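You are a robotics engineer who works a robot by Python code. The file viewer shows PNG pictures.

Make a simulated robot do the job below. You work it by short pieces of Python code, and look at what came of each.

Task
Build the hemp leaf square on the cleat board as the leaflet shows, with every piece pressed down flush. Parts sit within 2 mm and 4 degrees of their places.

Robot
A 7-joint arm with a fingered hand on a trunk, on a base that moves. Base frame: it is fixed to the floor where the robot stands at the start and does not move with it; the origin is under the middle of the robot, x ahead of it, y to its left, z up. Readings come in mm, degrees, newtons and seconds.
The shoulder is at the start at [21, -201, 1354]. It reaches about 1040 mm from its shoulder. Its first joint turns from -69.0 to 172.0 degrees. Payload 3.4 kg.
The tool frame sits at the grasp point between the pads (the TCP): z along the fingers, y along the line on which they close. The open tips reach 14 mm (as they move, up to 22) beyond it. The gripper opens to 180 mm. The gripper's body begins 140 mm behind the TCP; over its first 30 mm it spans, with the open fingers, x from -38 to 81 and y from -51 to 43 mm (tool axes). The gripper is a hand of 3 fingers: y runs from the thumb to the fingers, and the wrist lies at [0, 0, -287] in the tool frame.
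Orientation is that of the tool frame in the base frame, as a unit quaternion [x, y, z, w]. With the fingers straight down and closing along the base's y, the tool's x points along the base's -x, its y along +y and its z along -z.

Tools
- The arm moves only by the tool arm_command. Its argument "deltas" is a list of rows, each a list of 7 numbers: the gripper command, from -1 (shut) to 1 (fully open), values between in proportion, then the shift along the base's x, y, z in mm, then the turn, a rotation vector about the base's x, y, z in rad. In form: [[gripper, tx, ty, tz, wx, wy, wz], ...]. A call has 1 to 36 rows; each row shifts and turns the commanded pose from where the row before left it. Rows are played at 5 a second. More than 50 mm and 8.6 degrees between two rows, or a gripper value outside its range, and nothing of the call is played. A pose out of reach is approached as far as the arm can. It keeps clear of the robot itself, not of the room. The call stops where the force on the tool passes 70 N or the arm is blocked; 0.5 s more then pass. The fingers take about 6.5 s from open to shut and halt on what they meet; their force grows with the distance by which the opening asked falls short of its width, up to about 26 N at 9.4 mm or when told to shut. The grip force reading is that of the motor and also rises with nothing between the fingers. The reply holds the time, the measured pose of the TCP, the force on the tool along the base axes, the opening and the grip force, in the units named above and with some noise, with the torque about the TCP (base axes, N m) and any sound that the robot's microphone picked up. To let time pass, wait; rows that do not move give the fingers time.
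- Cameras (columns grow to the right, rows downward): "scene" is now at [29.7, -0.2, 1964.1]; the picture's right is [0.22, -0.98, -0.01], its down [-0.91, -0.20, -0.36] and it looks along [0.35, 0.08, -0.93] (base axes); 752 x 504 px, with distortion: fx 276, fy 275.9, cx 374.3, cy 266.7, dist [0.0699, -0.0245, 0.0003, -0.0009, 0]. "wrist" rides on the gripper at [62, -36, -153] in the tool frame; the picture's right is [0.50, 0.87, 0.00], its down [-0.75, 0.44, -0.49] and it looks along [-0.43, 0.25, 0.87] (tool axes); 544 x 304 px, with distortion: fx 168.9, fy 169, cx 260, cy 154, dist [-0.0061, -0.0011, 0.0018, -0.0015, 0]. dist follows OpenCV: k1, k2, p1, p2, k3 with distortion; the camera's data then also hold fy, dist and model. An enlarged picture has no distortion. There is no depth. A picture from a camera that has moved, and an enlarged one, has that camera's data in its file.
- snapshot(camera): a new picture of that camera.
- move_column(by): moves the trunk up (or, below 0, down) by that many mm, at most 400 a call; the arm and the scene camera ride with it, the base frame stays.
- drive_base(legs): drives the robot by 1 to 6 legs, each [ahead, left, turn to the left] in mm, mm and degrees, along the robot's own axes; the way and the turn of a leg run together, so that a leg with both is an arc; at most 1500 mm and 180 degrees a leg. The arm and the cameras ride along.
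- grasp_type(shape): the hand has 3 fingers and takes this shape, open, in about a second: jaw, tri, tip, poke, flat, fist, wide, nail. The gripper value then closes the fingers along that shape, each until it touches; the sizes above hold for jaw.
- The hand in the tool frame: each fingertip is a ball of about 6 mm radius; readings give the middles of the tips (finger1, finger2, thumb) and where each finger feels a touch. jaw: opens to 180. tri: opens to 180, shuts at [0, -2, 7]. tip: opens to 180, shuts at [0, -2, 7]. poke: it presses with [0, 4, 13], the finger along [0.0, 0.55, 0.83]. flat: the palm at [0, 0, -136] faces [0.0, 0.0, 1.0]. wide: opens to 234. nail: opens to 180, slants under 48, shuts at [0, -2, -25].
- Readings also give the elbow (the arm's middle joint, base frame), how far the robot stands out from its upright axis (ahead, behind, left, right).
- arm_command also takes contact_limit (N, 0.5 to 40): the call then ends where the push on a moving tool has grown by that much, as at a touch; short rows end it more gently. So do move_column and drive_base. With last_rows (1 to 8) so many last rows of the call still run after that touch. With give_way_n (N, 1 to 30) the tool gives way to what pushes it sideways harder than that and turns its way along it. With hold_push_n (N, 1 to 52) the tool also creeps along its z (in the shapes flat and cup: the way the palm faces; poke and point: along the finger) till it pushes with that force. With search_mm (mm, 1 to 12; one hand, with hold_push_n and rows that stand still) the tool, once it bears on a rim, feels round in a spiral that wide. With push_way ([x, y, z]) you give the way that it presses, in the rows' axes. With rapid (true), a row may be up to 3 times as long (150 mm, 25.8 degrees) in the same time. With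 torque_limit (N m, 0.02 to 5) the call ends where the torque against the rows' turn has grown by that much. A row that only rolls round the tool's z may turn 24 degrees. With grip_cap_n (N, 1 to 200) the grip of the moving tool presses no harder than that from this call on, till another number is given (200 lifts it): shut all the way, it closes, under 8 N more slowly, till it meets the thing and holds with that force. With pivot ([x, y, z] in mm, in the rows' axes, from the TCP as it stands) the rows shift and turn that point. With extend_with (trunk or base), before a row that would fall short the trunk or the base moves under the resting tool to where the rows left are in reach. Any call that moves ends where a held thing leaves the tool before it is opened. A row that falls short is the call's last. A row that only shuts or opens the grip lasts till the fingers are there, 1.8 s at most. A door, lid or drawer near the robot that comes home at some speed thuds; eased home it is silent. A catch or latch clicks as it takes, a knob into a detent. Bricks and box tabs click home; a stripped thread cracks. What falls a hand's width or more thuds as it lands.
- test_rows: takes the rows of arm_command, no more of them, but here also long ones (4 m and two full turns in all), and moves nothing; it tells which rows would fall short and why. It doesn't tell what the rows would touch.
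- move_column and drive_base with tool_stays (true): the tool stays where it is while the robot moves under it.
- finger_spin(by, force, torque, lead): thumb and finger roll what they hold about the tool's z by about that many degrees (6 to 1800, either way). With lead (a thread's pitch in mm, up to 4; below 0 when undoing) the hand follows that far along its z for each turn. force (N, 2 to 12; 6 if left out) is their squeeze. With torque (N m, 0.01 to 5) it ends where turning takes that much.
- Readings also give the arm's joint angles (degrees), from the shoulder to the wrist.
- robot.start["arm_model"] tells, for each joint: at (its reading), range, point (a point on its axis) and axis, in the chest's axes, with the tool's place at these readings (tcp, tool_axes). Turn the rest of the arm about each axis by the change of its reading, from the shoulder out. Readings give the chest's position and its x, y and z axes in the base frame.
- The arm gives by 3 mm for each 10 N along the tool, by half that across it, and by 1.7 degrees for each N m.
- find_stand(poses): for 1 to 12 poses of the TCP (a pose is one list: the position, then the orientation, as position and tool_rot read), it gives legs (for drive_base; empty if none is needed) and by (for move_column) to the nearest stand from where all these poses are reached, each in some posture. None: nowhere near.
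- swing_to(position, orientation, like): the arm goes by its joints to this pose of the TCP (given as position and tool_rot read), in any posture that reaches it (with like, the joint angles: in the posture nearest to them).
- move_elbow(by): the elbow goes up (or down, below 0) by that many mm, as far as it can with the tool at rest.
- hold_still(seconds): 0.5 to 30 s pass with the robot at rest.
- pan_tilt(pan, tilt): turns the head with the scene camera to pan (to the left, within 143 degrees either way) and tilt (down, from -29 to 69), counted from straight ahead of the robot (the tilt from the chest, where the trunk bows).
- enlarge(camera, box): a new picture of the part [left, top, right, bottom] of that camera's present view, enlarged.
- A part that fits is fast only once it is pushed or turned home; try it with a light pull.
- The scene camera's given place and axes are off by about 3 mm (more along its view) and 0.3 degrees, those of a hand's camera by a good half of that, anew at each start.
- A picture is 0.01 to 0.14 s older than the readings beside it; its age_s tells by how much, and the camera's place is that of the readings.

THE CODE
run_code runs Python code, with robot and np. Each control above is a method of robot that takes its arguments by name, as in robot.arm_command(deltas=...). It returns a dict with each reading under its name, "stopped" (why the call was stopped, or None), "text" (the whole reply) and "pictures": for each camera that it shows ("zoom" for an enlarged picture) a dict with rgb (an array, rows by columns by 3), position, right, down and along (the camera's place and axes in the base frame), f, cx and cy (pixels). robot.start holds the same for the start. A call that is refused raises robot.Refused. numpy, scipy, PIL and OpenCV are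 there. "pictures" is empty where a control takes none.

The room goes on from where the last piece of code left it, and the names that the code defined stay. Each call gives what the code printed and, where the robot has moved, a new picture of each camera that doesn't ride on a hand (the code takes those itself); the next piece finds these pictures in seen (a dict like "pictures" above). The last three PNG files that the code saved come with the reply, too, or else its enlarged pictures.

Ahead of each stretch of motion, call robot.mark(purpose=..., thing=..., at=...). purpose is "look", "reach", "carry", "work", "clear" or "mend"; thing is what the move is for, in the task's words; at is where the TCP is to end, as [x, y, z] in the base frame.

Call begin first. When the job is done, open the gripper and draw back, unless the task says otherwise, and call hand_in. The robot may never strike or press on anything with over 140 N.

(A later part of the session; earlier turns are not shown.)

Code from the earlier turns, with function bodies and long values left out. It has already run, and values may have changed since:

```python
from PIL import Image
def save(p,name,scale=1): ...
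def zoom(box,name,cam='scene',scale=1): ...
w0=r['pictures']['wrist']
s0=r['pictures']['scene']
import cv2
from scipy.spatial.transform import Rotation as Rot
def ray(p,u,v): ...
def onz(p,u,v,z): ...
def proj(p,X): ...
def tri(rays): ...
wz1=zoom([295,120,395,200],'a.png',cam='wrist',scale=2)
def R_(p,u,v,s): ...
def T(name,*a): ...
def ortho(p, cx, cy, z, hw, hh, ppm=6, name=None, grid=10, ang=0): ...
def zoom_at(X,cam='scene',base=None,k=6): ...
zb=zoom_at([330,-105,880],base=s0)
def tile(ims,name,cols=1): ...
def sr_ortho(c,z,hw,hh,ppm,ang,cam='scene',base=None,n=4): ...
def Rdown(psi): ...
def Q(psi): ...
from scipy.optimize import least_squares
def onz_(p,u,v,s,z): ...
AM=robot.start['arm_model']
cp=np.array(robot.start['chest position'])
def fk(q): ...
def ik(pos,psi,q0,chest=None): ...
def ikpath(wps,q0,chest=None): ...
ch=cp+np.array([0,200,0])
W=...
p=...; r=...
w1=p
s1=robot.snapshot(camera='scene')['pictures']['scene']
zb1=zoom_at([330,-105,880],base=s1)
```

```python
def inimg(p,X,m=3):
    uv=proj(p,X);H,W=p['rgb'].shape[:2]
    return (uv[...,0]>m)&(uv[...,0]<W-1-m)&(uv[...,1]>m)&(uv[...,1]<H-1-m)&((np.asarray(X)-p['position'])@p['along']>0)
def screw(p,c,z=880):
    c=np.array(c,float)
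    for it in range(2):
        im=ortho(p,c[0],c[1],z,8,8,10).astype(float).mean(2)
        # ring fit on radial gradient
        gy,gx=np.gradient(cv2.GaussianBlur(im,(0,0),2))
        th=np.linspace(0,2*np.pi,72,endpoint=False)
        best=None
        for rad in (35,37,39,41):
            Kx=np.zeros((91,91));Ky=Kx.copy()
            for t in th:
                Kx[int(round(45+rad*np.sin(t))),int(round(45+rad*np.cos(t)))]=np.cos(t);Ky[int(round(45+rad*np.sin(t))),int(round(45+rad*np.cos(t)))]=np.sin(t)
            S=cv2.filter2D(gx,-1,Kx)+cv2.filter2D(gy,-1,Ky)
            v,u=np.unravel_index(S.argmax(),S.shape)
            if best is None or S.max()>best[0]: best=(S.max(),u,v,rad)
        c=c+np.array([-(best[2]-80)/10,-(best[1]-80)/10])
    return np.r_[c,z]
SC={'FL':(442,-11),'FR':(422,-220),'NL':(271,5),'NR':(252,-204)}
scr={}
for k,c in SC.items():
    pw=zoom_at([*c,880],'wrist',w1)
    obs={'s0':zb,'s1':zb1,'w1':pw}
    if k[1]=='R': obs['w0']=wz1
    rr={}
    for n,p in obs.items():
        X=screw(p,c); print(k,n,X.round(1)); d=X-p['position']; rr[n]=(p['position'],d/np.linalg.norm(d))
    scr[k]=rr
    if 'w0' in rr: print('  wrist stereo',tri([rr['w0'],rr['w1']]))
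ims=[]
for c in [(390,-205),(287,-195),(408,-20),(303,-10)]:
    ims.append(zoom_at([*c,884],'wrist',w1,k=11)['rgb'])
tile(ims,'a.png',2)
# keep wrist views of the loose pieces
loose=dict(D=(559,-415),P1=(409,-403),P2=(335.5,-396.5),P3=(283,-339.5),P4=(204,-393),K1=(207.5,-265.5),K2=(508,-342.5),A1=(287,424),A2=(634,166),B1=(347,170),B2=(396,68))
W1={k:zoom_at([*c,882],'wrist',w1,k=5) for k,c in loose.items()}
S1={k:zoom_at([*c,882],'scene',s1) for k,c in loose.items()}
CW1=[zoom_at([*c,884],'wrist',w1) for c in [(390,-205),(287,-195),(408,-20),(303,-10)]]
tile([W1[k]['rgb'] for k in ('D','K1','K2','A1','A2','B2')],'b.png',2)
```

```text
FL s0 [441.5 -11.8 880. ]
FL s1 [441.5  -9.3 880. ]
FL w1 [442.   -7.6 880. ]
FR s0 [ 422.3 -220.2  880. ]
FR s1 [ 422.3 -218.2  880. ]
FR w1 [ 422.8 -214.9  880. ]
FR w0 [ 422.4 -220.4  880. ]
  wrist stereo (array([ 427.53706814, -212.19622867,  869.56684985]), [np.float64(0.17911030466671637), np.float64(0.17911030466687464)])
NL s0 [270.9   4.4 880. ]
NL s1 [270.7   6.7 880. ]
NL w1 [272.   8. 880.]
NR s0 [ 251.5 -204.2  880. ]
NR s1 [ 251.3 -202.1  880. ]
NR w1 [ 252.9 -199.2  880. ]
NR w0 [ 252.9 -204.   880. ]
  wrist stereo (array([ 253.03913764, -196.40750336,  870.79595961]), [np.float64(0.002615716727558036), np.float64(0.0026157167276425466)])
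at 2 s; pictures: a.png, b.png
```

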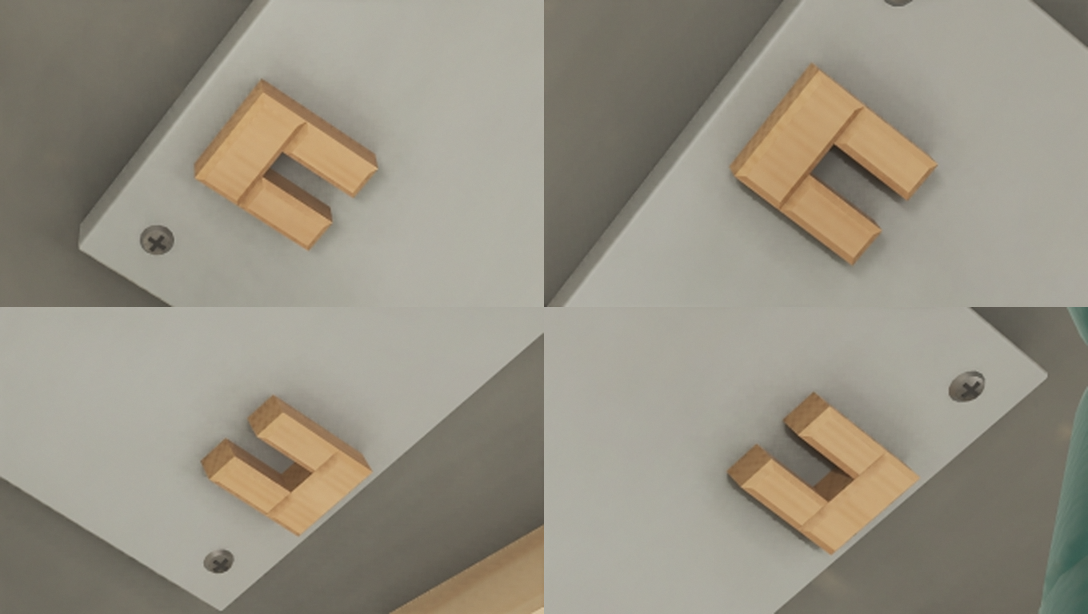

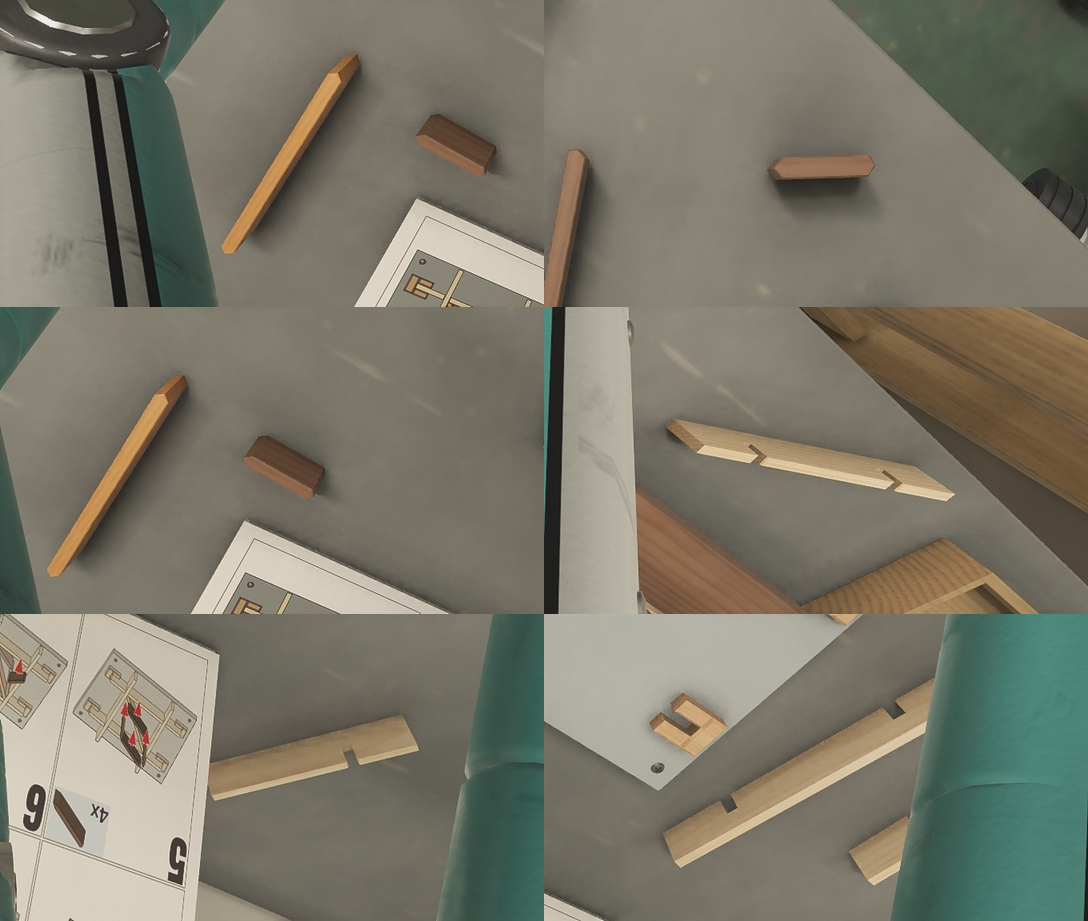

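```python
from scipy.interpolate import PchipInterpolator
from scipy.spatial.transform import Slerp
class St: pass
S=St(); S.p=np.array([311.6,-274.2,1096.0]); S.R=Rdown(180); S.g=1.0; S.log=[]
def G(w): return float(np.clip(-1+w/90,-1,1))
def psi_of(R): return np.degrees(np.arctan2(R[1,0],R[0,0]))
def report(r):
    Rm=Rot.from_quat(r['tool_rot']).as_matrix()
    print('t',r['t'],'stopped',r['stopped'],'| pos',r['position'],'cmd',S.p.round(1),'psi %.1f'%psi_of(Rm),'dR',np.degrees(Rot.from_matrix(Rm@S.R.T).as_rotvec()).round(2))
    print('   F',r['force'],'T',r['wrist_torque'],'w',r['width'],'gf',r['grasp_force'],'tips',r['fingertips'])
    ex={k:v for k,v in r.items() if k not in robot.start or k=='joint angles'}
    print('  ',ex)
def play(rows,quiet=False,**kw):
    r=robot.arm_command(deltas=[[float(x) for x in row] for row in rows],**kw)
    for row in rows:
        S.p=S.p+np.array(row[1:4]); S.R=Rot.from_rotvec(row[4:7]).as_matrix()@S.R
    S.g=rows[-1][0]; S.r=r
    S.log.append(dict(p=S.p.copy(),R=S.R.copy(),kw=kw,r={k:v for k,v in r.items() if k!='pictures'},cam={k:v for k,v in robot.snapshot(camera='wrist')['pictures']['wrist'].items() if k!='rgb'}))
    if not quiet: report(r)
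    return r
def plan(pts,R1=None,g=None,turn=None,vmax=42,wmax=7.5,nmin=2,rot_span=(0,1),g_from=0.0,blend=35):
    # rounded polyline from the commanded pose, eased in and out
    P=[S.p.copy()]+[np.array(p,float) for p in pts]; C=[P[0]]
    for i in range(1,len(P)-1):
        a,b,c=P[i-1],P[i],P[i+1]; la,lc=np.linalg.norm(b-a),np.linalg.norm(c-b)
        a1=b+(a-b)/la*min(blend,la/2); c1=b+(c-b)/lc*min(blend,lc/2)
        for t in np.linspace(0,1,12): C.append((1-t)**2*a1+2*t*(1-t)*b+t*t*c1)
    C.append(P[-1]); C=np.array(C); s=np.r_[0,np.cumsum(np.linalg.norm(np.diff(C,axis=0),axis=1)+1e-9)]
    if R1 is None: R1=S.R
    dps=(psi_of(R1)-psi_of(S.R)+180)%360-180
    if turn is not None: dps+=360*round((turn-dps)/360)
    rest=Rot.from_matrix(R1@(Rot.from_rotvec([0,0,np.radians(dps)]).as_matrix()@S.R).T).as_rotvec()
    ease=lambda t:0.5-0.5*np.cos(np.pi*t)
    for n in range(nmin,73):
        t=np.linspace(0,1,n+1); e=ease(t)
        X=np.stack([np.interp(e*s[-1],s,C[:,k]) for k in range(3)],1)
        er=ease(np.clip((t-rot_span[0])/(rot_span[1]-rot_span[0]),0,1))
        Rs=[Rot.from_rotvec(rest*k)*Rot.from_rotvec([0,0,np.radians(dps)*k]) for k in er]
        dX=np.diff(X,axis=0); dR=np.array([(Rs[i+1]*Rs[i].inv()).as_rotvec() for i in range(n)])
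        if np.linalg.norm(dX,axis=1).max()<=vmax and np.degrees(np.linalg.norm(dR,axis=1).max())<=wmax: break
    return [[(S.g if g is None or t[i+1]<=g_from else g),*dX[i],*dR[i]] for i in range(n)]
def test(rows): print(len(rows),robot.test_rows(deltas=[[float(x) for x in r] for r in rows])['text'])
rows=plan([[292,330,975],[287,424,940]],Rdown(-73.4),G(40),rot_span=(0,0.85)); test(rows)
```

```text
27 every row is in reach
fingertips at the last pose, as now bent (base frame): [[263.0, 331.0, 935.0], [216.0, 490.0, 935.0], [377.0, 452.0, 935.0]]
at 2 s; pictures: scene
```

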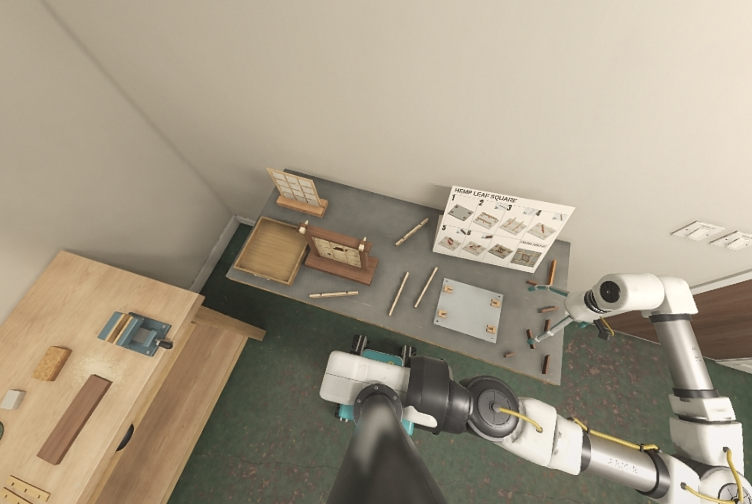

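```python
robot.mark(purpose='reach',thing='first notched strip',at=[287,424,940])
r=play(rows)
w=robot.snapshot(camera='wrist')['pictures']['wrist']; save(w,'a.png',2); print(w['position'])
save(zoom_at(S.p-[0,0,10],'wrist',w,k=3),'b.png',2)
```

```text
t 8.7 stopped None | pos [286.4, 424.0, 942.9] cmd [287. 424. 940.] psi -73.4 dR [ 0.16  0.02 -0.02]
   F [0.4, -0.1, -0.6] T [-0.01, -0.01, 0.01] w 38.5 gf 0.0 tips [[22.9, 13.4, 8.5], [-23.2, 13.0, 8.0], [-0.5, -25.8, 8.0]]
   {'joint angles': [75.3, -8.4, -95.3, 91.5, -105.1, 87.4, 84.3], "joints allow a turn about the tool's z of": [100.0, -250.0]}
[ 338.2  374.  1097. ]
at 9 s; pictures: scene, a.png, b.png
```

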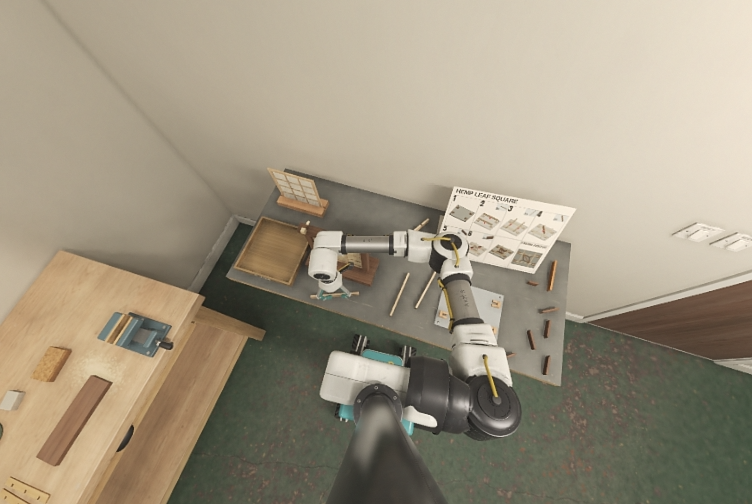

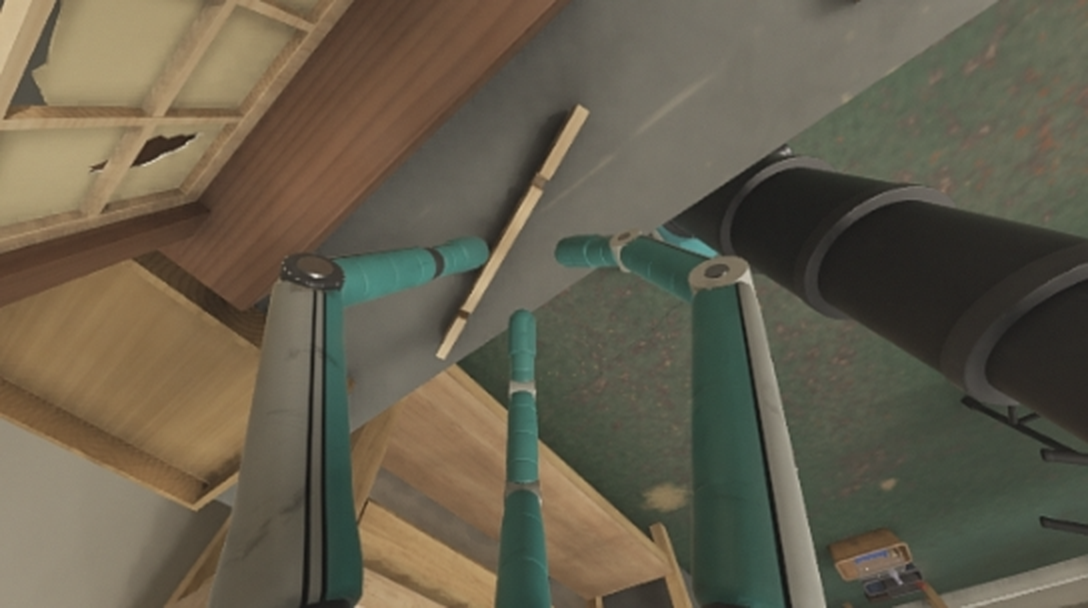

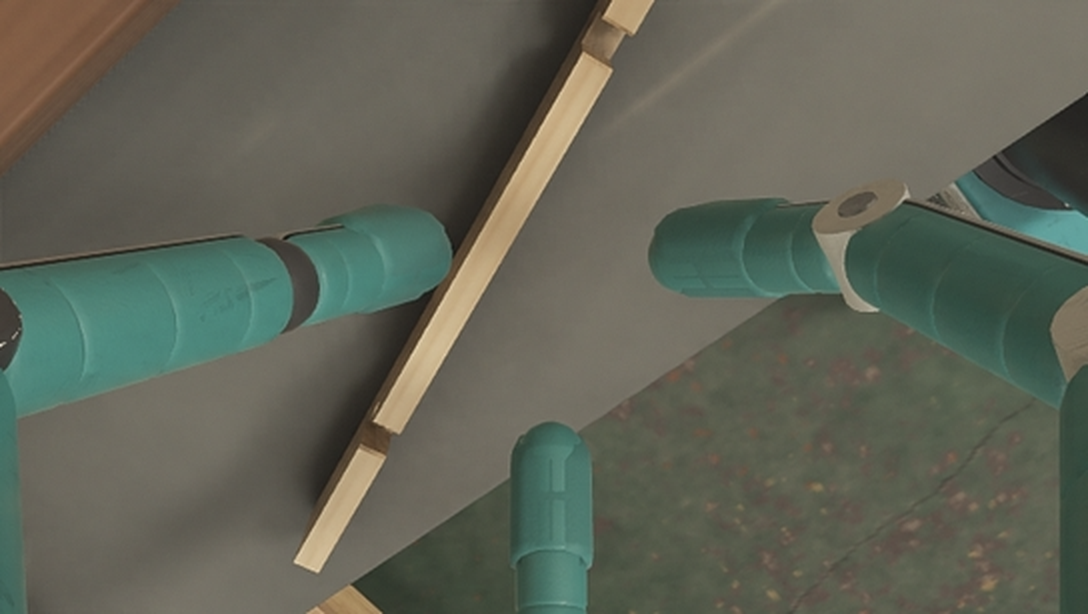

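```python
from scipy.ndimage import map_coordinates, gaussian_filter1d
DIM=dict(L=193.0,t=7.0,h=22.0,pitch=104.0,nw=7.3,Ld=137.0,Lp=70.0,Lk=37.8)
def convex_prism(poly,z0,z1):
    poly=np.array(poly,float); c=poly.mean(0); N=[];D=[]
    for a,b in zip(poly,np.roll(poly,-1,0)):
        n=np.array([b[1]-a[1],a[0]-b[0]]);n/=np.linalg.norm(n)
        if n@(a-c)<0:n=-n
        N.append([*n,0]);D.append(n@a)
    N+=[[0,0,1],[0,0,-1]];D+=[z1,-z0]; return np.array(N),np.array(D)
def rect(x0,x1,y0,y1): return [(x0,y0),(x1,y0),(x1,y1),(x0,y1)]
def poly_of(kind,d):
    w=d['t']/2; tn=lambda a:w/np.tan(np.radians(a))
    if kind=='D': L=d['Ld'];f=(45,45);b=(45,45)
    if kind=='PL': L=d['Lp'];f=(22.5,22.5);b=(67.5,56.25)
    if kind=='PR': L=d['Lp'];f=(22.5,22.5);b=(56.25,67.5)
    if kind=='K': L=d['Lk'];f=(45,45);b=(56.25,56.25)
    return [(L/2,0),(L/2-tn(f[0]),w),(-L/2+tn(b[0]),w),(-L/2,0),(-L/2+tn(b[1]),-w),(L/2-tn(f[1]),-w)]
def model(kind,d=None):
    d=d or DIM; h=d['h']; w=d['t']/2; E=[]
    if kind in 'AB':
        L=d['L']/2;a=d['pitch']/2-d['nw']/2;b=a+d['nw']
        pr=[(-L,0),(-b,0),(-b,-h/2),(-a,-h/2),(-a,0),(a,0),(a,-h/2),(b,-h/2),(b,0),(L,0),(L,-h),(-L,-h)]
        if kind=='B': pr=[(x,-h-z) for x,z in pr]
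        for p,q in zip(pr,pr[1:]+pr[:1]):
            for y in (-w,w): E.append([(p[0],y,p[1]),(q[0],y,q[1])])
            E.append([(p[0],-w,p[1]),(p[0],w,p[1])])
        C=[convex_prism(rect(x0,x1,-w,w),-h,0) for x0,x1 in [(-L,-b),(-a,a),(b,L)]]+[convex_prism(rect(-L,L,-w,w),*((-h,-h/2) if kind=='A' else (-h/2,0)))]
    elif kind=='board': return board_model(d)
    else:
        pr=poly_of(kind,d)
        for p,q in zip(pr,pr[1:]+pr[:1]):
            for z in (0,-h): E.append([(*p,z),(*q,z)])
            E.append([(*p,0),(*p,-h)])
        C=[convex_prism(pr,-h,0)]
    return np.array(E,float),C
def TT(p,R=None,psi=None):
    M=np.eye(4);M[:3,3]=p
    if R is not None:M[:3,:3]=R
    if psi is not None:M[:3,:3]=Rot.from_euler('z',psi,degrees=True).as_matrix()
    return M
def dT(x): return TT(x[:3],Rot.from_rotvec(np.radians(x[3:6])).as_matrix())
def ap(M,X): return np.asarray(X,float)@M[:3,:3].T+M[:3,3]
inv=np.linalg.inv
def desc(M):
    e=Rot.from_matrix(M[:3,:3]).as_euler('ZYX',degrees=True); return '%s yaw %.2f pitch %.2f roll %.2f'%(M[:3,3].round(2),*e)
def hidden(o,X,objs,shr=0.04):
    hid=np.zeros(len(X),bool)
    for kind,M in objs:
        Mi=inv(M);oo=ap(Mi,o);dd=ap(Mi,X)-oo
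        for N,D in model(kind)[1]:
            num=(D-shr)-N@oo; den=dd@N.T
            with np.errstate(divide='ignore',invalid='ignore'): t=num/den
            t0=np.where(den<0,t,-np.inf).max(1);t1=np.where(den>0,t,np.inf).min(1)
            hid|=(np.maximum(t0,0)<np.minimum(t1,1))
    return hid
def teal(p):
    if 'teal' not in p:
        im=cv2.GaussianBlur(p['rgb'].astype(np.float32),(0,0),1); m=(im[...,1]>im[...,0]*1.22+3)&(im[...,2]>im[...,0]*1.15)
        p['teal']=cv2.dilate(m.astype(np.uint8),np.ones((15,15),np.uint8))>0
        p['fl']=p['rgb'].astype(np.float32)
    return p['teal']
def measure(p,kind,M,others,rng,d=None,step=12,minc=3.0):
    E,_=model(kind,d);out=[];tm=teal(p);o=np.array(p['position'],float)
    ei=[];tt=[];hl=[]
    for i,(a,b) in enumerate(E):
        A,B=ap(M,a),ap(M,b)
        if min((A-o)@p['along'],(B-o)@p['along'])<20: continue
        l=np.linalg.norm(proj(p,A)-proj(p,B))
        if l<7: continue
        n=min(max(1,int((l-4)/step)),200)
        for k in range(n): ei.append(i);tt.append((2+(l-4)*(k+.5)/n)/l);hl.append(min((l-4)/n/2,step))
    if not ei: return []
    ei=np.array(ei);tt=np.array(tt);hl=np.array(hl)
    X=ap(M,E[ei,0]+(E[ei,1]-E[ei,0])*tt[:,None]); ok=inimg(p,X,rng+8)
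    ok&=~hidden(o,X,[(kind,M)]+list(others))
    vis=np.zeros(len(E),bool); vis[ei[ok]]=True
    U=proj(p,ap(M,E.reshape(-1,3))).reshape(-1,2,2)
    ss=np.arange(-rng-2,rng+2.01,0.25)
    for j in np.where(ok)[0]:
        uv=proj(p,X[j])
        if tm[int(uv[1]),int(uv[0])]: continue
        e=U[ei[j],1]-U[ei[j],0];e/=np.linalg.norm(e);n=np.array([-e[1],e[0]])
        # neighbouring visible edges along the normal
        lo_,hi_=-rng,rng;near=False
        for k in np.where(vis)[0]:
            if k==ei[j]:continue
            a,b=U[k]-uv;ea,eb=a@e,b@e
            if ea*eb<0:
                s=(a+(b-a)*ea/(ea-eb))@n
                if abs(s)<2.5: near=True
                if s>0:hi_=min(hi_,max(s/2,rng*0.6))
                else: lo_=max(lo_,min(s/2,-rng*0.6))
        if near and rng<3: continue
        al=np.linspace(-hl[j],hl[j],9)
        Pp=uv+ss[:,None,None]*n+al[None,:,None]*e
        prof=np.stack([map_coordinates(p['fl'][...,c],[Pp[...,1],Pp[...,0]],order=1,mode='nearest').mean(1) for c in range(3)],1)
        g=np.linalg.norm(gaussian_filter1d(prof,2.4,axis=0,order=1),axis=1)*4
        gg=np.where((ss>=lo_)&(ss<=hi_),g,0)*np.exp(-0.5*(ss/rng)**2); pk=np.r_[False,(g[1:-1]>=g[:-2])&(g[1:-1]>=g[2:]),False]
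        k=(gg*pk).argmax()
        if gg[k]*pk[k]<=0 or g[k]<minc: continue
        s=ss[k]+0.25*0.5*(g[k-1]-g[k+1])/(g[k-1]-2*g[k]+g[k+1]-1e-9)
        out.append((ei[j],tt[j],*(uv+s*n),*n,min(1,g[k]/12)))
    return out
def resid(p,kind,M,m,d=None):
    E,_=model(kind,d);ei=m[:,0].astype(int)
    uv=proj(p,ap(M,E[ei,0]+(E[ei,1]-E[ei,0])*m[:,1:2]))
    return ((uv-m[:,2:4])*m[:,4:6]).sum(1)*m[:,6]
def fit(pics,kind,M,others=(),free=(0,1,5),dims=(),rngs=(12,7,4,2.5,2),prior=None,verbose=True,d0=None):
    d=dict(d0 or DIM);free=list(free);M0=M.copy()
    for rng in rngs:
        ms=[(p,np.array(measure(p,kind,M,others,rng,d))) for p in pics];ms=[x for x in ms if len(x[1])]
        def un(x):
            y=np.zeros(6);y[free]=x[:len(free)];dd=dict(d)
            for k,v in zip(dims,x[len(free):]):dd[k]+=v
            return M@dT(y),dd
        def f(x):
            Mx,dd=un(x);rs=[resid(p,kind,Mx,m,dd) for p,m in ms]+[x*0.02]
            if prior is not None:
                Dm=inv(M0)@Mx;rs.append(np.r_[Dm[:3,3],np.degrees(Rot.from_matrix(Dm[:3,:3]).as_rotvec())]*np.array(prior))
            return np.concatenate(rs)
        s=least_squares(f,np.zeros(len(free)+len(dims)),loss='cauchy',f_scale=max(0.35,rng/6));M,d=un(s.x)
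    sd=np.sqrt(np.diag(np.linalg.pinv(s.jac.T@s.jac)))*0.4
    if verbose: print(kind,desc(M),{k:round(d[k],2) for k in dims},'n',len(s.fun),'med %.2f'%np.median(abs(s.fun)),'inl %.2f'%np.mean(abs(s.fun)<0.7),'sd',sd.round(2))
    fit.d=d;fit.ms=ms
    return M
def overlay(p,objs,scale=2):
    im=cv2.resize(p['rgb'].astype(np.uint8),None,fx=scale,fy=scale,interpolation=cv2.INTER_CUBIC)
    cols=[(255,0,0),(0,0,255),(0,255,0),(255,0,255),(255,255,0)]
    for n,(kind,M) in enumerate(objs):
        E,_=model(kind)
        X=np.concatenate([a+(b-a)*np.linspace(0,1,int(np.linalg.norm(b-a)/1.0)+2)[:,None] for a,b in E]);X=ap(M,X)
        X=X[inimg(p,X)];X=X[~hidden(np.array(p['position'],float),X,objs)]
        for u,v in (proj(p,X)+.5)*scale-.5: cv2.circle(im,(int(round(u*8)),int(round(v*8))),5,cols[n%5],-1,cv2.LINE_AA,3)
    return im
def tiles(cam,pts,k=5):
    base=robot.snapshot(camera=cam)['pictures'][cam];out=[]
    for X in pts:
        if inimg(base,X,2) and not any(inimg(p,X,70) for p in out): out.append(zoom_at(X,cam,base,k))
    return out
def along(M,xs,z=-8): return [ap(M,[x,0,z]) for x in xs]
M=TT([287,425,892],psi=-73.4)
wp=tiles('wrist',along(M,[85,50,15,-25,-75]));print(len(wp))
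Mw=fit(wp,'A',M,free=(0,1,2,5),rngs=(20,12,7,4,2.5,2))
Mw=fit(wp,'A',Mw,free=(0,1,2,5),dims=('L','t','nw','h'),rngs=(3,2))
Ms=fit([S1['A1']],'A',M,rngs=(5,3,2))
Ms=fit([S1['A1']],'A',Ms,dims=('L','t','nw','h','pitch'),rngs=(3,2))
tile([overlay(p,[('A',Mw)],1) for p in wp],'a.png',2)
Image.fromarray(overlay(wp[0],[('A',Mw)])).save('b.png')
```

```text
5
A [  63.2   419.68 -648.96] yaw -73.42 pitch 0.00 roll 0.00 {} n 15 med 0.02 inl 1.00 sd [20.    2.93 19.79  0.39]
A [  61.9   419.16 -648.37] yaw -73.36 pitch 0.00 roll 0.00 {'L': np.float64(193.02), 't': np.float64(4.08), 'nw': np.float64(7.33), 'h': np.float64(66.73)} n 8 med 0.00 inl 1.00 sd [20. 20. 20. 20. 20. 20. 20. 20.]
A [286.75 427.42 892.  ] yaw -73.36 pitch 0.00 roll 0.00 {} n 74 med 0.23 inl 0.97 sd [0.16 0.06 0.06]
A [286.92 427.22 892.  ] yaw -73.35 pitch 0.00 roll 0.00 {'L': np.float64(193.6), 't': np.float64(7.11), 'nw': np.float64(7.14), 'h': np.float64(23.05), 'pitch': np.float64(104.64)} n 77 med 0.03 inl 0.99 sd [0.13 0.05 0.04 0.51 0.09 0.27 0.32 0.27]
at 9 s; pictures: a.png, b.png
```

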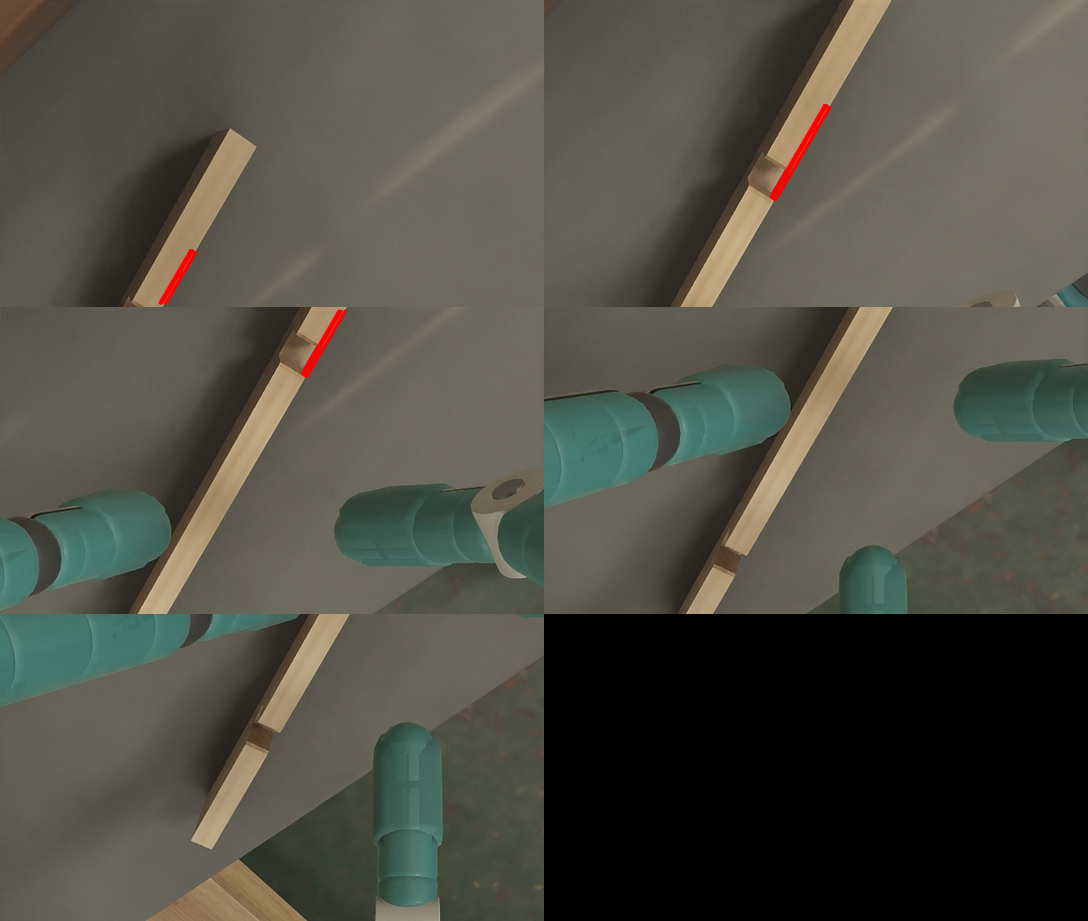

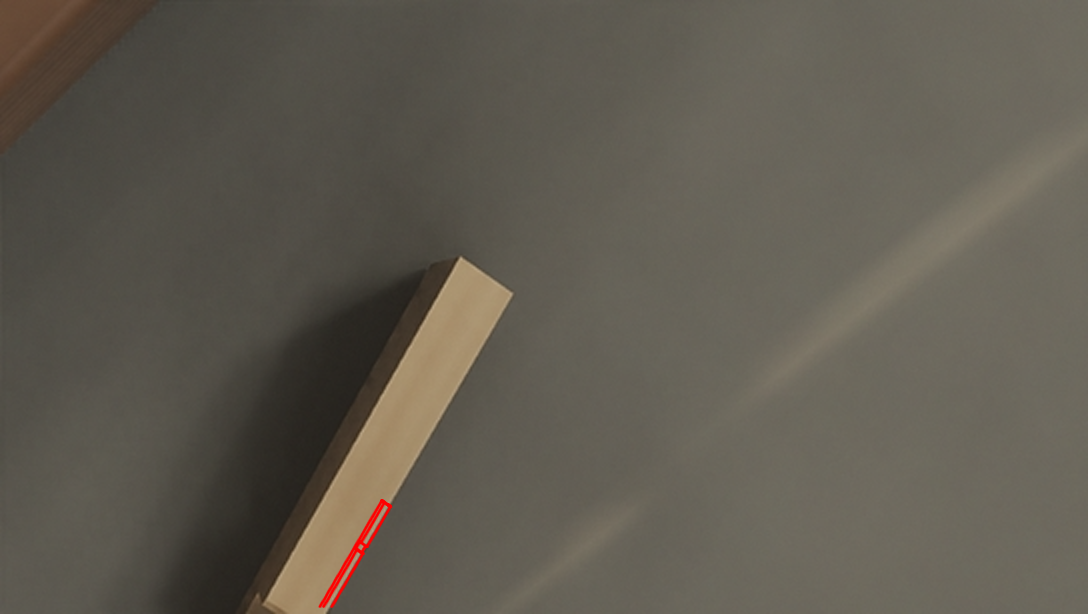

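```python
from scipy.optimize import minimize
def grads(p,sig):
    key=('g',sig)
    if key not in p:
        tm=teal(p);im=cv2.GaussianBlur(p['fl'],(0,0),0.8);gy,gx=np.gradient(im,axis=(0,1))
        J=np.stack([(gx*gx).sum(2),(gx*gy).sum(2),(gy*gy).sum(2)],-1);m=J[...,0]+J[...,2]
        J=J/(m+40)[...,None];J[tm]=0
        p[key]=cv2.GaussianBlur(np.stack([J[...,0]-J[...,2],2*J[...,1]],-1),(0,0),sig)
    return p[key]
def coarse(pics,kind,M,others=(),span=(5,4,0,1.5),sig=2.5,stepmm=0.5):
    E,_=model(kind);dat=[]
    for p in pics:
        X=[];Dv=[];Wt=[]
        for a,b in E:
            l=np.linalg.norm(b-a);n=max(3,int(2*np.sqrt(l)))
            for t in (np.arange(n)+.5)/n: X.append(a+(b-a)*t);Dv.append((b-a)/l)
        X=np.array(X);Dv=np.array(Dv);Xw=ap(M,X)
        ok=inimg(p,Xw,15)&~hidden(np.array(p['position'],float),Xw,[(kind,M)]+list(others))
        if ok.sum()==0: continue
        e=proj(p,ap(M,X[ok]+Dv[ok]))-proj(p,Xw[ok]);th=np.arctan2(e[:,0],-e[:,1]);wt=np.linalg.norm(e,axis=1);wt=np.sqrt(wt/wt.max())
        dat.append((p,X[ok],np.stack([np.cos(2*th),np.sin(2*th)],1)*wt[:,None],grads(p,sig)))
    ar=lambda s,st:np.arange(-s,s+1e-6,st) if s>0 else np.zeros(1)
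    g=np.stack(np.meshgrid(ar(span[0],stepmm),ar(span[1],stepmm),ar(span[2],1.0),indexing='ij'),-1).reshape(-1,3);best=(-1e9,)
    for yaw in ar(span[3],0.5 if kind in 'ABD' or kind=='board' else 1):
        sc=np.zeros(len(g))
        for p,X,o2,Gm in dat:
            uv=proj(p,ap(M,ap(TT([0,0,0],psi=yaw),X)[None]+g[:,None]));H,W=Gm.shape[:2]
            sc+=(Gm[np.clip(uv[...,1]+.5,0,H-1).astype(int),np.clip(uv[...,0]+.5,0,W-1).astype(int)]*o2).sum((1,2))
        if sc.max()>best[0]:best=(sc.max(),g[sc.argmax()],yaw)
    return M@TT(best[1],psi=best[2])
DIM.update(L=193.6,pitch=104.5,h=23)
Mc=coarse(wp,'A',TT([287,427,892],psi=-73.4),span=(6,5,6,0.5));print(desc(Mc))
Mw=fit(wp,'A',Mc,free=(0,1,2,5),rngs=(5,3,2))
Mw=fit(wp,'A',Mw,free=(0,1,2,4,5),dims=('L','t','nw','h'),rngs=(4,3,2))
tile([overlay(p,[('A',Mw)],1) for p in wp],'a.png',2)
Image.fromarray(overlay(wp[1],[('A',Mw)])).save('b.png')
sp=tiles('scene',[[287,424,910]],6);save(sp[0],'c.png',1.5)
Ms=fit(sp,'A',Ms,rngs=(3,2))
```

```text
[290.93 431.3  886.  ] yaw -73.90 pitch 0.00 roll 0.00
A [289.25 432.44 869.5 ] yaw -74.36 pitch 0.00 roll 0.00 {} n 210 med 0.51 inl 0.63 sd [0.13 0.11 0.9  0.03]
A [285.12 433.05 833.65] yaw -77.60 pitch 27.06 roll -0.77 {'L': np.float64(199.65), 't': np.float64(8.76), 'nw': np.float64(3.33), 'h': np.float64(10.52)} n 261 med 0.14 inl 0.77 sd [ 5.36  1.69 12.63  0.94  0.14 14.46  0.42  0.28  0.8 ]
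A [286.82 427.14 892.  ] yaw -73.34 pitch 0.00 roll 0.00 {} n 42 med 0.07 inl 0.98 sd [0.24 0.05 0.05]
at 9 s; pictures: a.png, b.png, c.png
```

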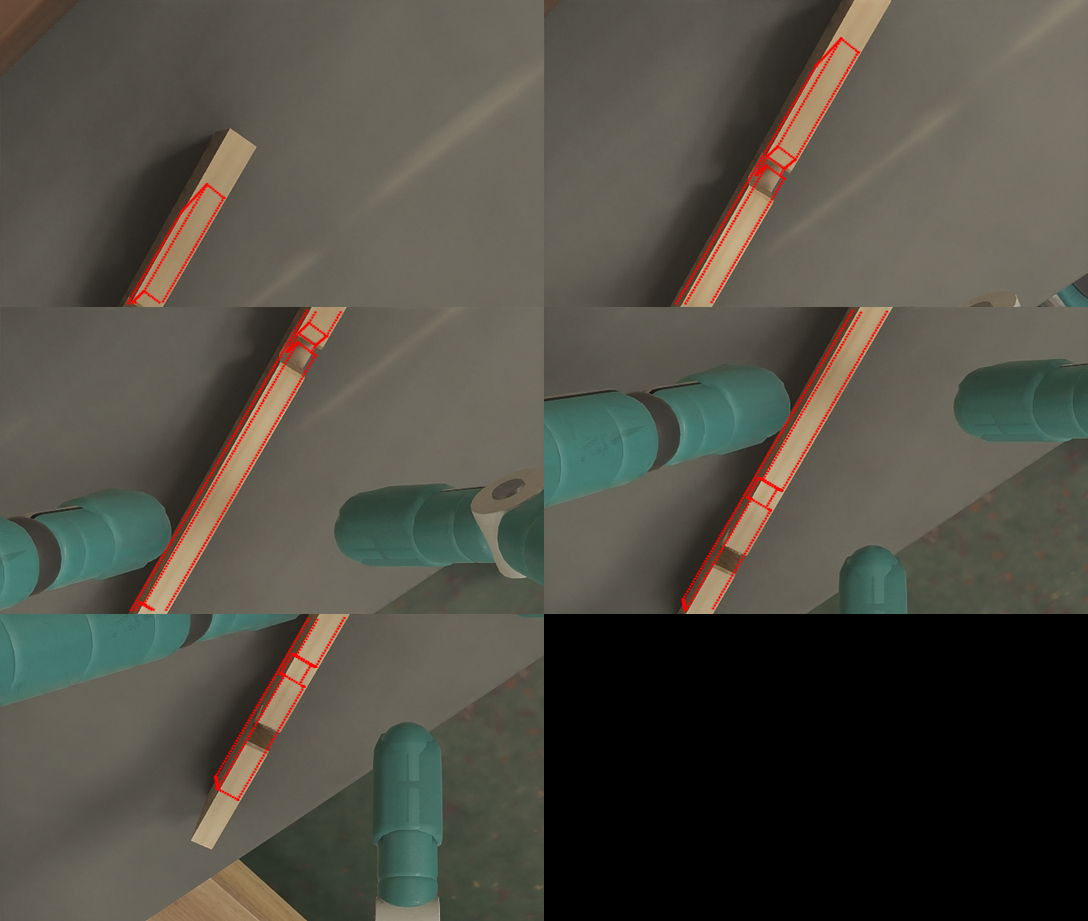

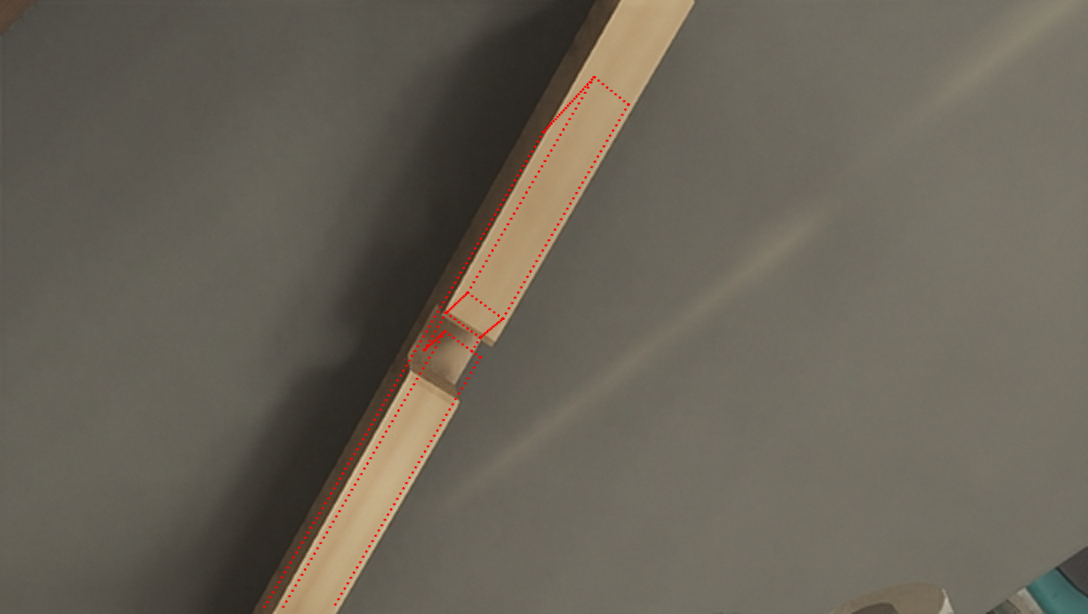

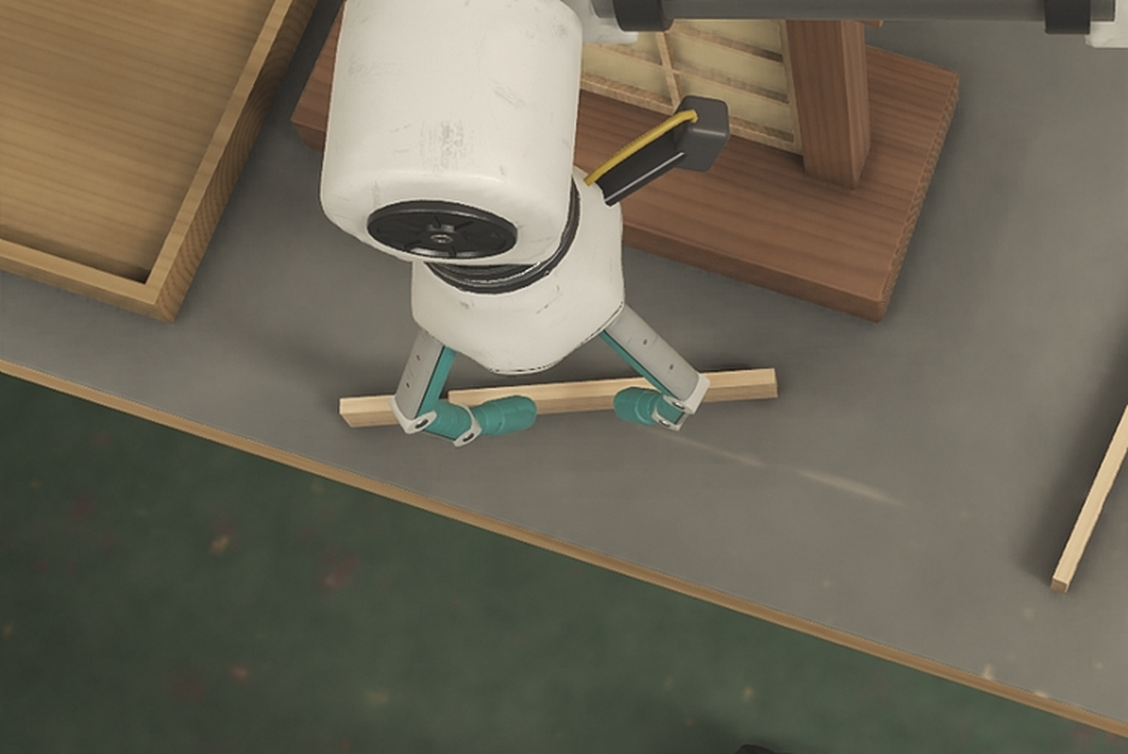

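```python
for z in (892,888,884,880):
    a=(onz(wp[0],230,128,z)+onz(wp[0],256,146.7,z))/2;b=(onz(wp[4],191,227,z)+onz(wp[4],211.5,235,z))/2
    print(z,((a+b)/2).round(1),np.linalg.norm(a-b).round(1),np.degrees(np.arctan2(*(a-b)[[1,0]])).round(2), 'scene ray', (s1['position']+(np.array([286.9,427.2,892])-s1['position'])*(1964.1-z)/(1964.1-892)).round(1), 193.6*(1964.1-z)/(1964.1-892))
a=zoom_at(ap(TT([287,427,888],psi=-73.4),[52,0,-3]),'wrist',w,k=14)['rgb'];b=zoom_at(ap(TT([287,427,888],psi=-73.4),[-52,0,-3]),'wrist',w,k=14)['rgb']
tile([cv2.resize(x,None,fx=2,fy=2,interpolation=cv2.INTER_CUBIC) for x in (a,b)],'a.png')
tile([cv2.resize(W1[k]['rgb'][60:260,110:440],None,fx=3.3,fy=3.3,interpolation=cv2.INTER_CUBIC) for k in ('A2','B2')],'b.png')
```

```text
892 [291.6 437.2 892. ] 189.3 -73.3 scene ray [286.9 427.2 892. ] 193.6
888 [290.7 438.5 888. ] 193.0 -73.3 scene ray [287.9 428.1 888. ] 194.32232067904113
884 [289.8 439.7 884. ] 196.7 -73.3 scene ray [288.8 428.9 884. ] 195.04464135808226
880 [288.9 440.9 880. ] 200.3 -73.3 scene ray [289.8 429.8 880. ] 195.7669620371234
at 9 s; pictures: a.png, b.png
```

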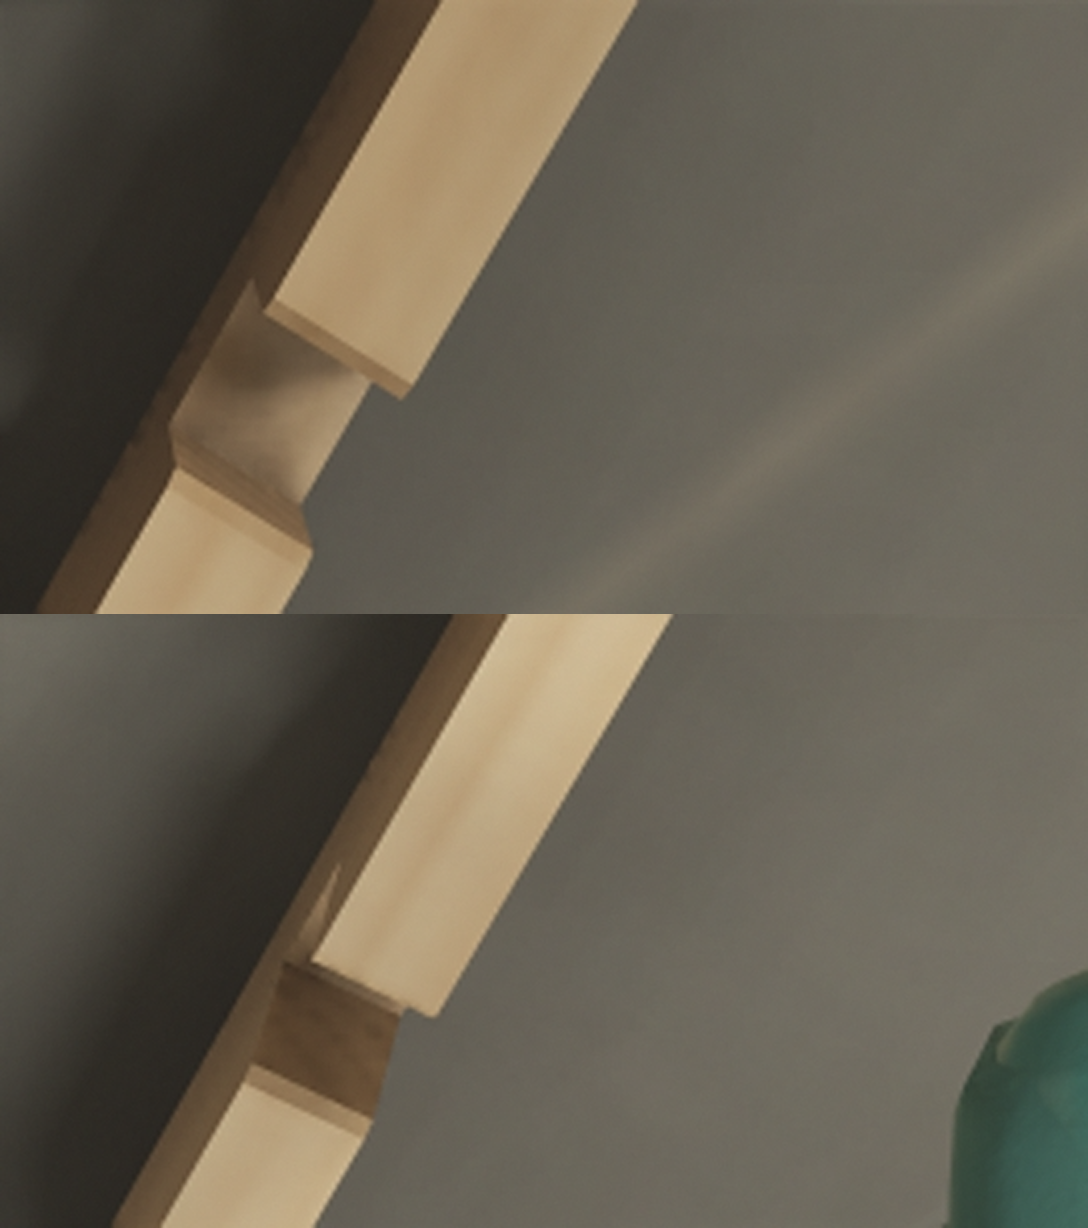

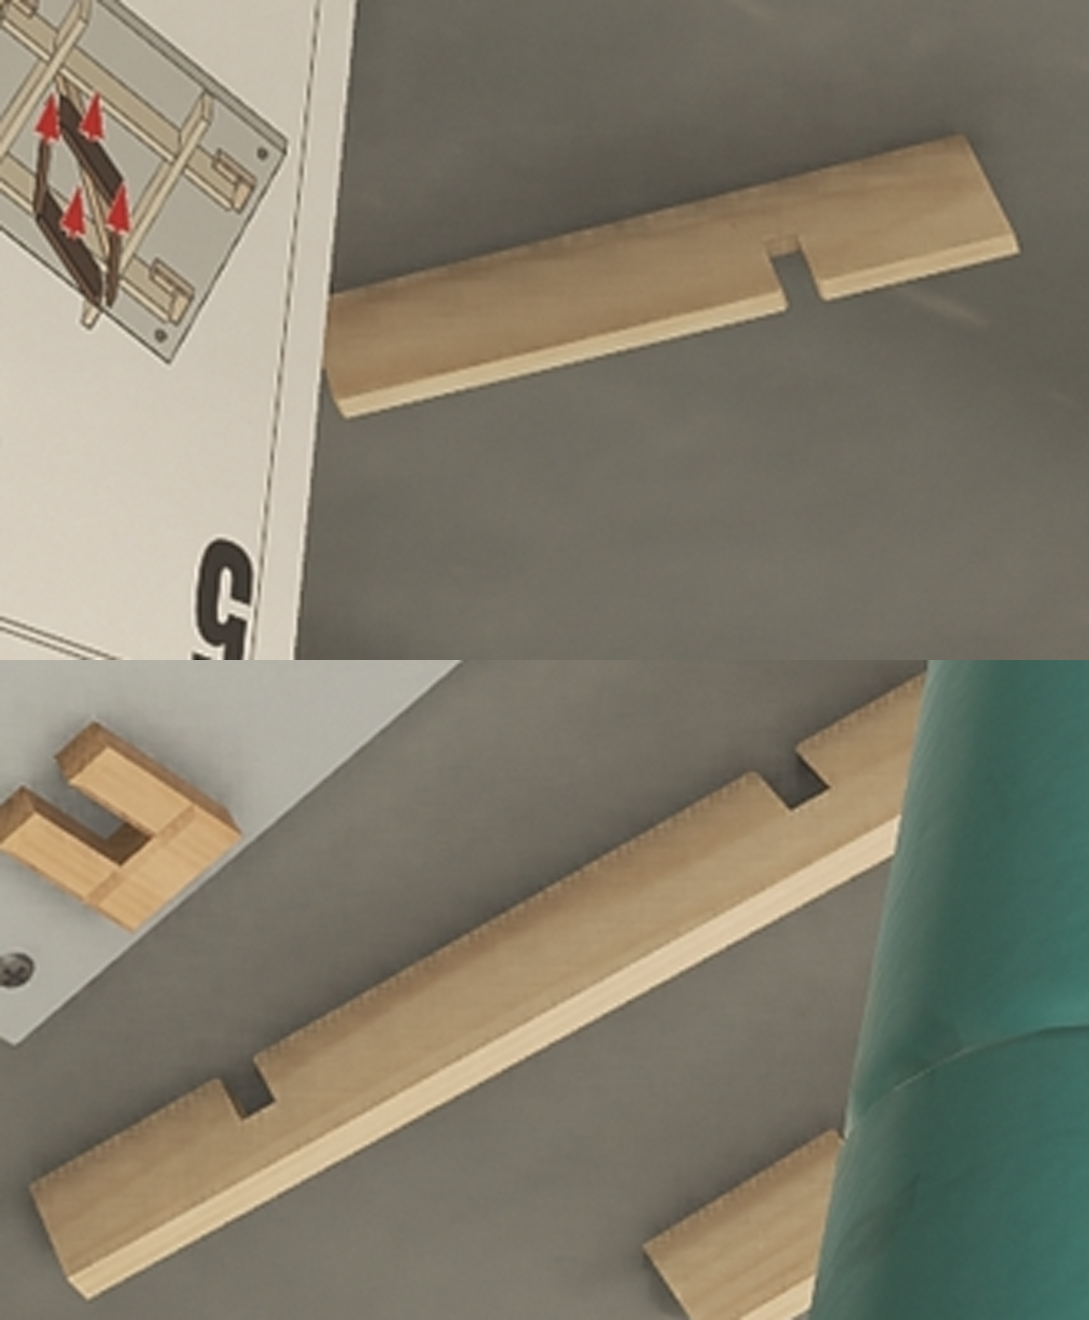

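```python
_model0=model
DIM.update(L=195,pitch=105,h=23.5,ch=1.0,nw=7.4)
from functools import lru_cache
def model(kind,d=None): return _model(kind,tuple(sorted((d or DIM).items())))
@lru_cache(4096)
def _model(kind,dt):
    d=dict(dt)
    if kind in ('A','B'):
        h=d['h'];w=d['t']/2;E=[];c=d['ch']
        L=d['L']/2;a=d['pitch']/2-d['nw']/2;b=a+d['nw']
        pr=[(-L,0),(-b-c,0),(-b,-c),(-b,-h/2),(-a,-h/2),(-a,-c),(-a+c,0),(a-c,0),(a,-c),(a,-h/2),(b,-h/2),(b,-c),(b+c,0),(L,0),(L,-h),(-L,-h)]
        if kind=='B': pr=[(x,-h-z) for x,z in pr]
        for p,q in zip(pr,pr[1:]+pr[:1]):
            for y in (-w,w): E.append([(p[0],y,p[1]),(q[0],y,q[1])])
            E.append([(p[0],-w,p[1]),(p[0],w,p[1])])
        return np.array(E,float),_model0(kind,d)[1]
    return _model0(kind,d)
Mw=fit(wp,'A',TT([290.2,439.1,886],psi=-73.3),free=(0,1,2,5),rngs=(4,3,2))
Mw2=fit(wp,'A',Mw,free=(0,1,2,4,5),dims=('pitch','t','nw','h','ch'),rngs=(3,2,2))
Image.fromarray(overlay(wp[1],[('A',Mw)])).save('b.png')
# camera mount as given
def camT(p):
    U,_,Vt=np.linalg.svd(np.stack([p['right'],p['down'],p['along']],1)); return TT(p['position'],U@Vt)
def toolT(r): return TT(r['position'],Rot.from_quat(r['tool_rot']).as_matrix())
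for rr,pp in [(robot.start,w0),(dict(position=[310.8,-274.6,1096.3],tool_rot=[-0.001,1,0,-0.001]),w1),(S.r,w)]:
    C=inv(toolT(rr))@camT(pp);print(C[:3,3].round(1),C[:3,:3].T.round(3).tolist())
rgt=np.array([0.5,np.sqrt(3)/2,0]);tl=np.radians(29.42);alg=np.array([-np.sqrt(3)/2*np.sin(tl),0.5*np.sin(tl),np.cos(tl)])
MOUNT=TT([62.3,-36,-153],np.stack([rgt,np.cross(alg,rgt),alg],1))
zf_=zoom_at(S.p+[0,0,-5],'wrist',w,k=4.5)
Tt=camT(zf_)@inv(MOUNT);print(desc(Tt))
im=cv2.resize(zf_['rgb'],None,fx=2.5,fy=2.5,interpolation=cv2.INTER_CUBIC)
def sphere_outline(p,c,rad):
    d=c-p['position'];d/=np.linalg.norm(d);a=np.cross(d,[1,0,0]);a/=np.linalg.norm(a);b=np.cross(d,a);t=np.linspace(0,2*np.pi,48)[:,None]
    return proj(p,c+rad*(np.cos(t)*a+np.sin(t)*b))
for tip in S.r['fingertips']:
    for TTt,col in ((Tt,(255,0,0)),(toolT(S.r),(255,255,0))):
        for u,v in (sphere_outline(zf_,ap(TTt,tip),6)+.5)*2.5-.5: cv2.circle(im,(int(round(u)),int(round(v))),1,col,-1)
Image.fromarray(im).save('a.png')
```

```text
A [290.36 439.15 886.12] yaw -73.34 pitch 0.00 roll 0.00 {} n 345 med 0.09 inl 0.97 sd [0.04 0.03 0.22 0.01]
A [290.33 439.16 885.84] yaw -73.33 pitch -0.05 roll -0.00 {'pitch': np.float64(105.57), 't': np.float64(7.07), 'nw': np.float64(7.19), 'h': np.float64(23.03), 'ch': np.float64(0.81)} n 353 med 0.03 inl 1.00 sd [0.05 0.02 0.16 0.15 0.02 0.13 0.02 0.09 0.15 0.06]
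[  65.2  -37.6 -154.5] [[0.499, 0.866, -0.001], [-0.755, 0.435, -0.491], [-0.425, 0.246, 0.871]]
[  63.8  -37.  -154.4] [[0.5, 0.866, -0.001], [-0.753, 0.435, -0.493], [-0.427, 0.247, 0.87]]
[  62.3  -35.4 -154.3] [[0.501, 0.866, 0.0], [-0.754, 0.437, -0.49], [-0.424, 0.245, 0.872]]
[285.97 423.69 944.06] yaw -73.36 pitch 0.10 roll -179.93
at 9 s; pictures: b.png, a.png
```

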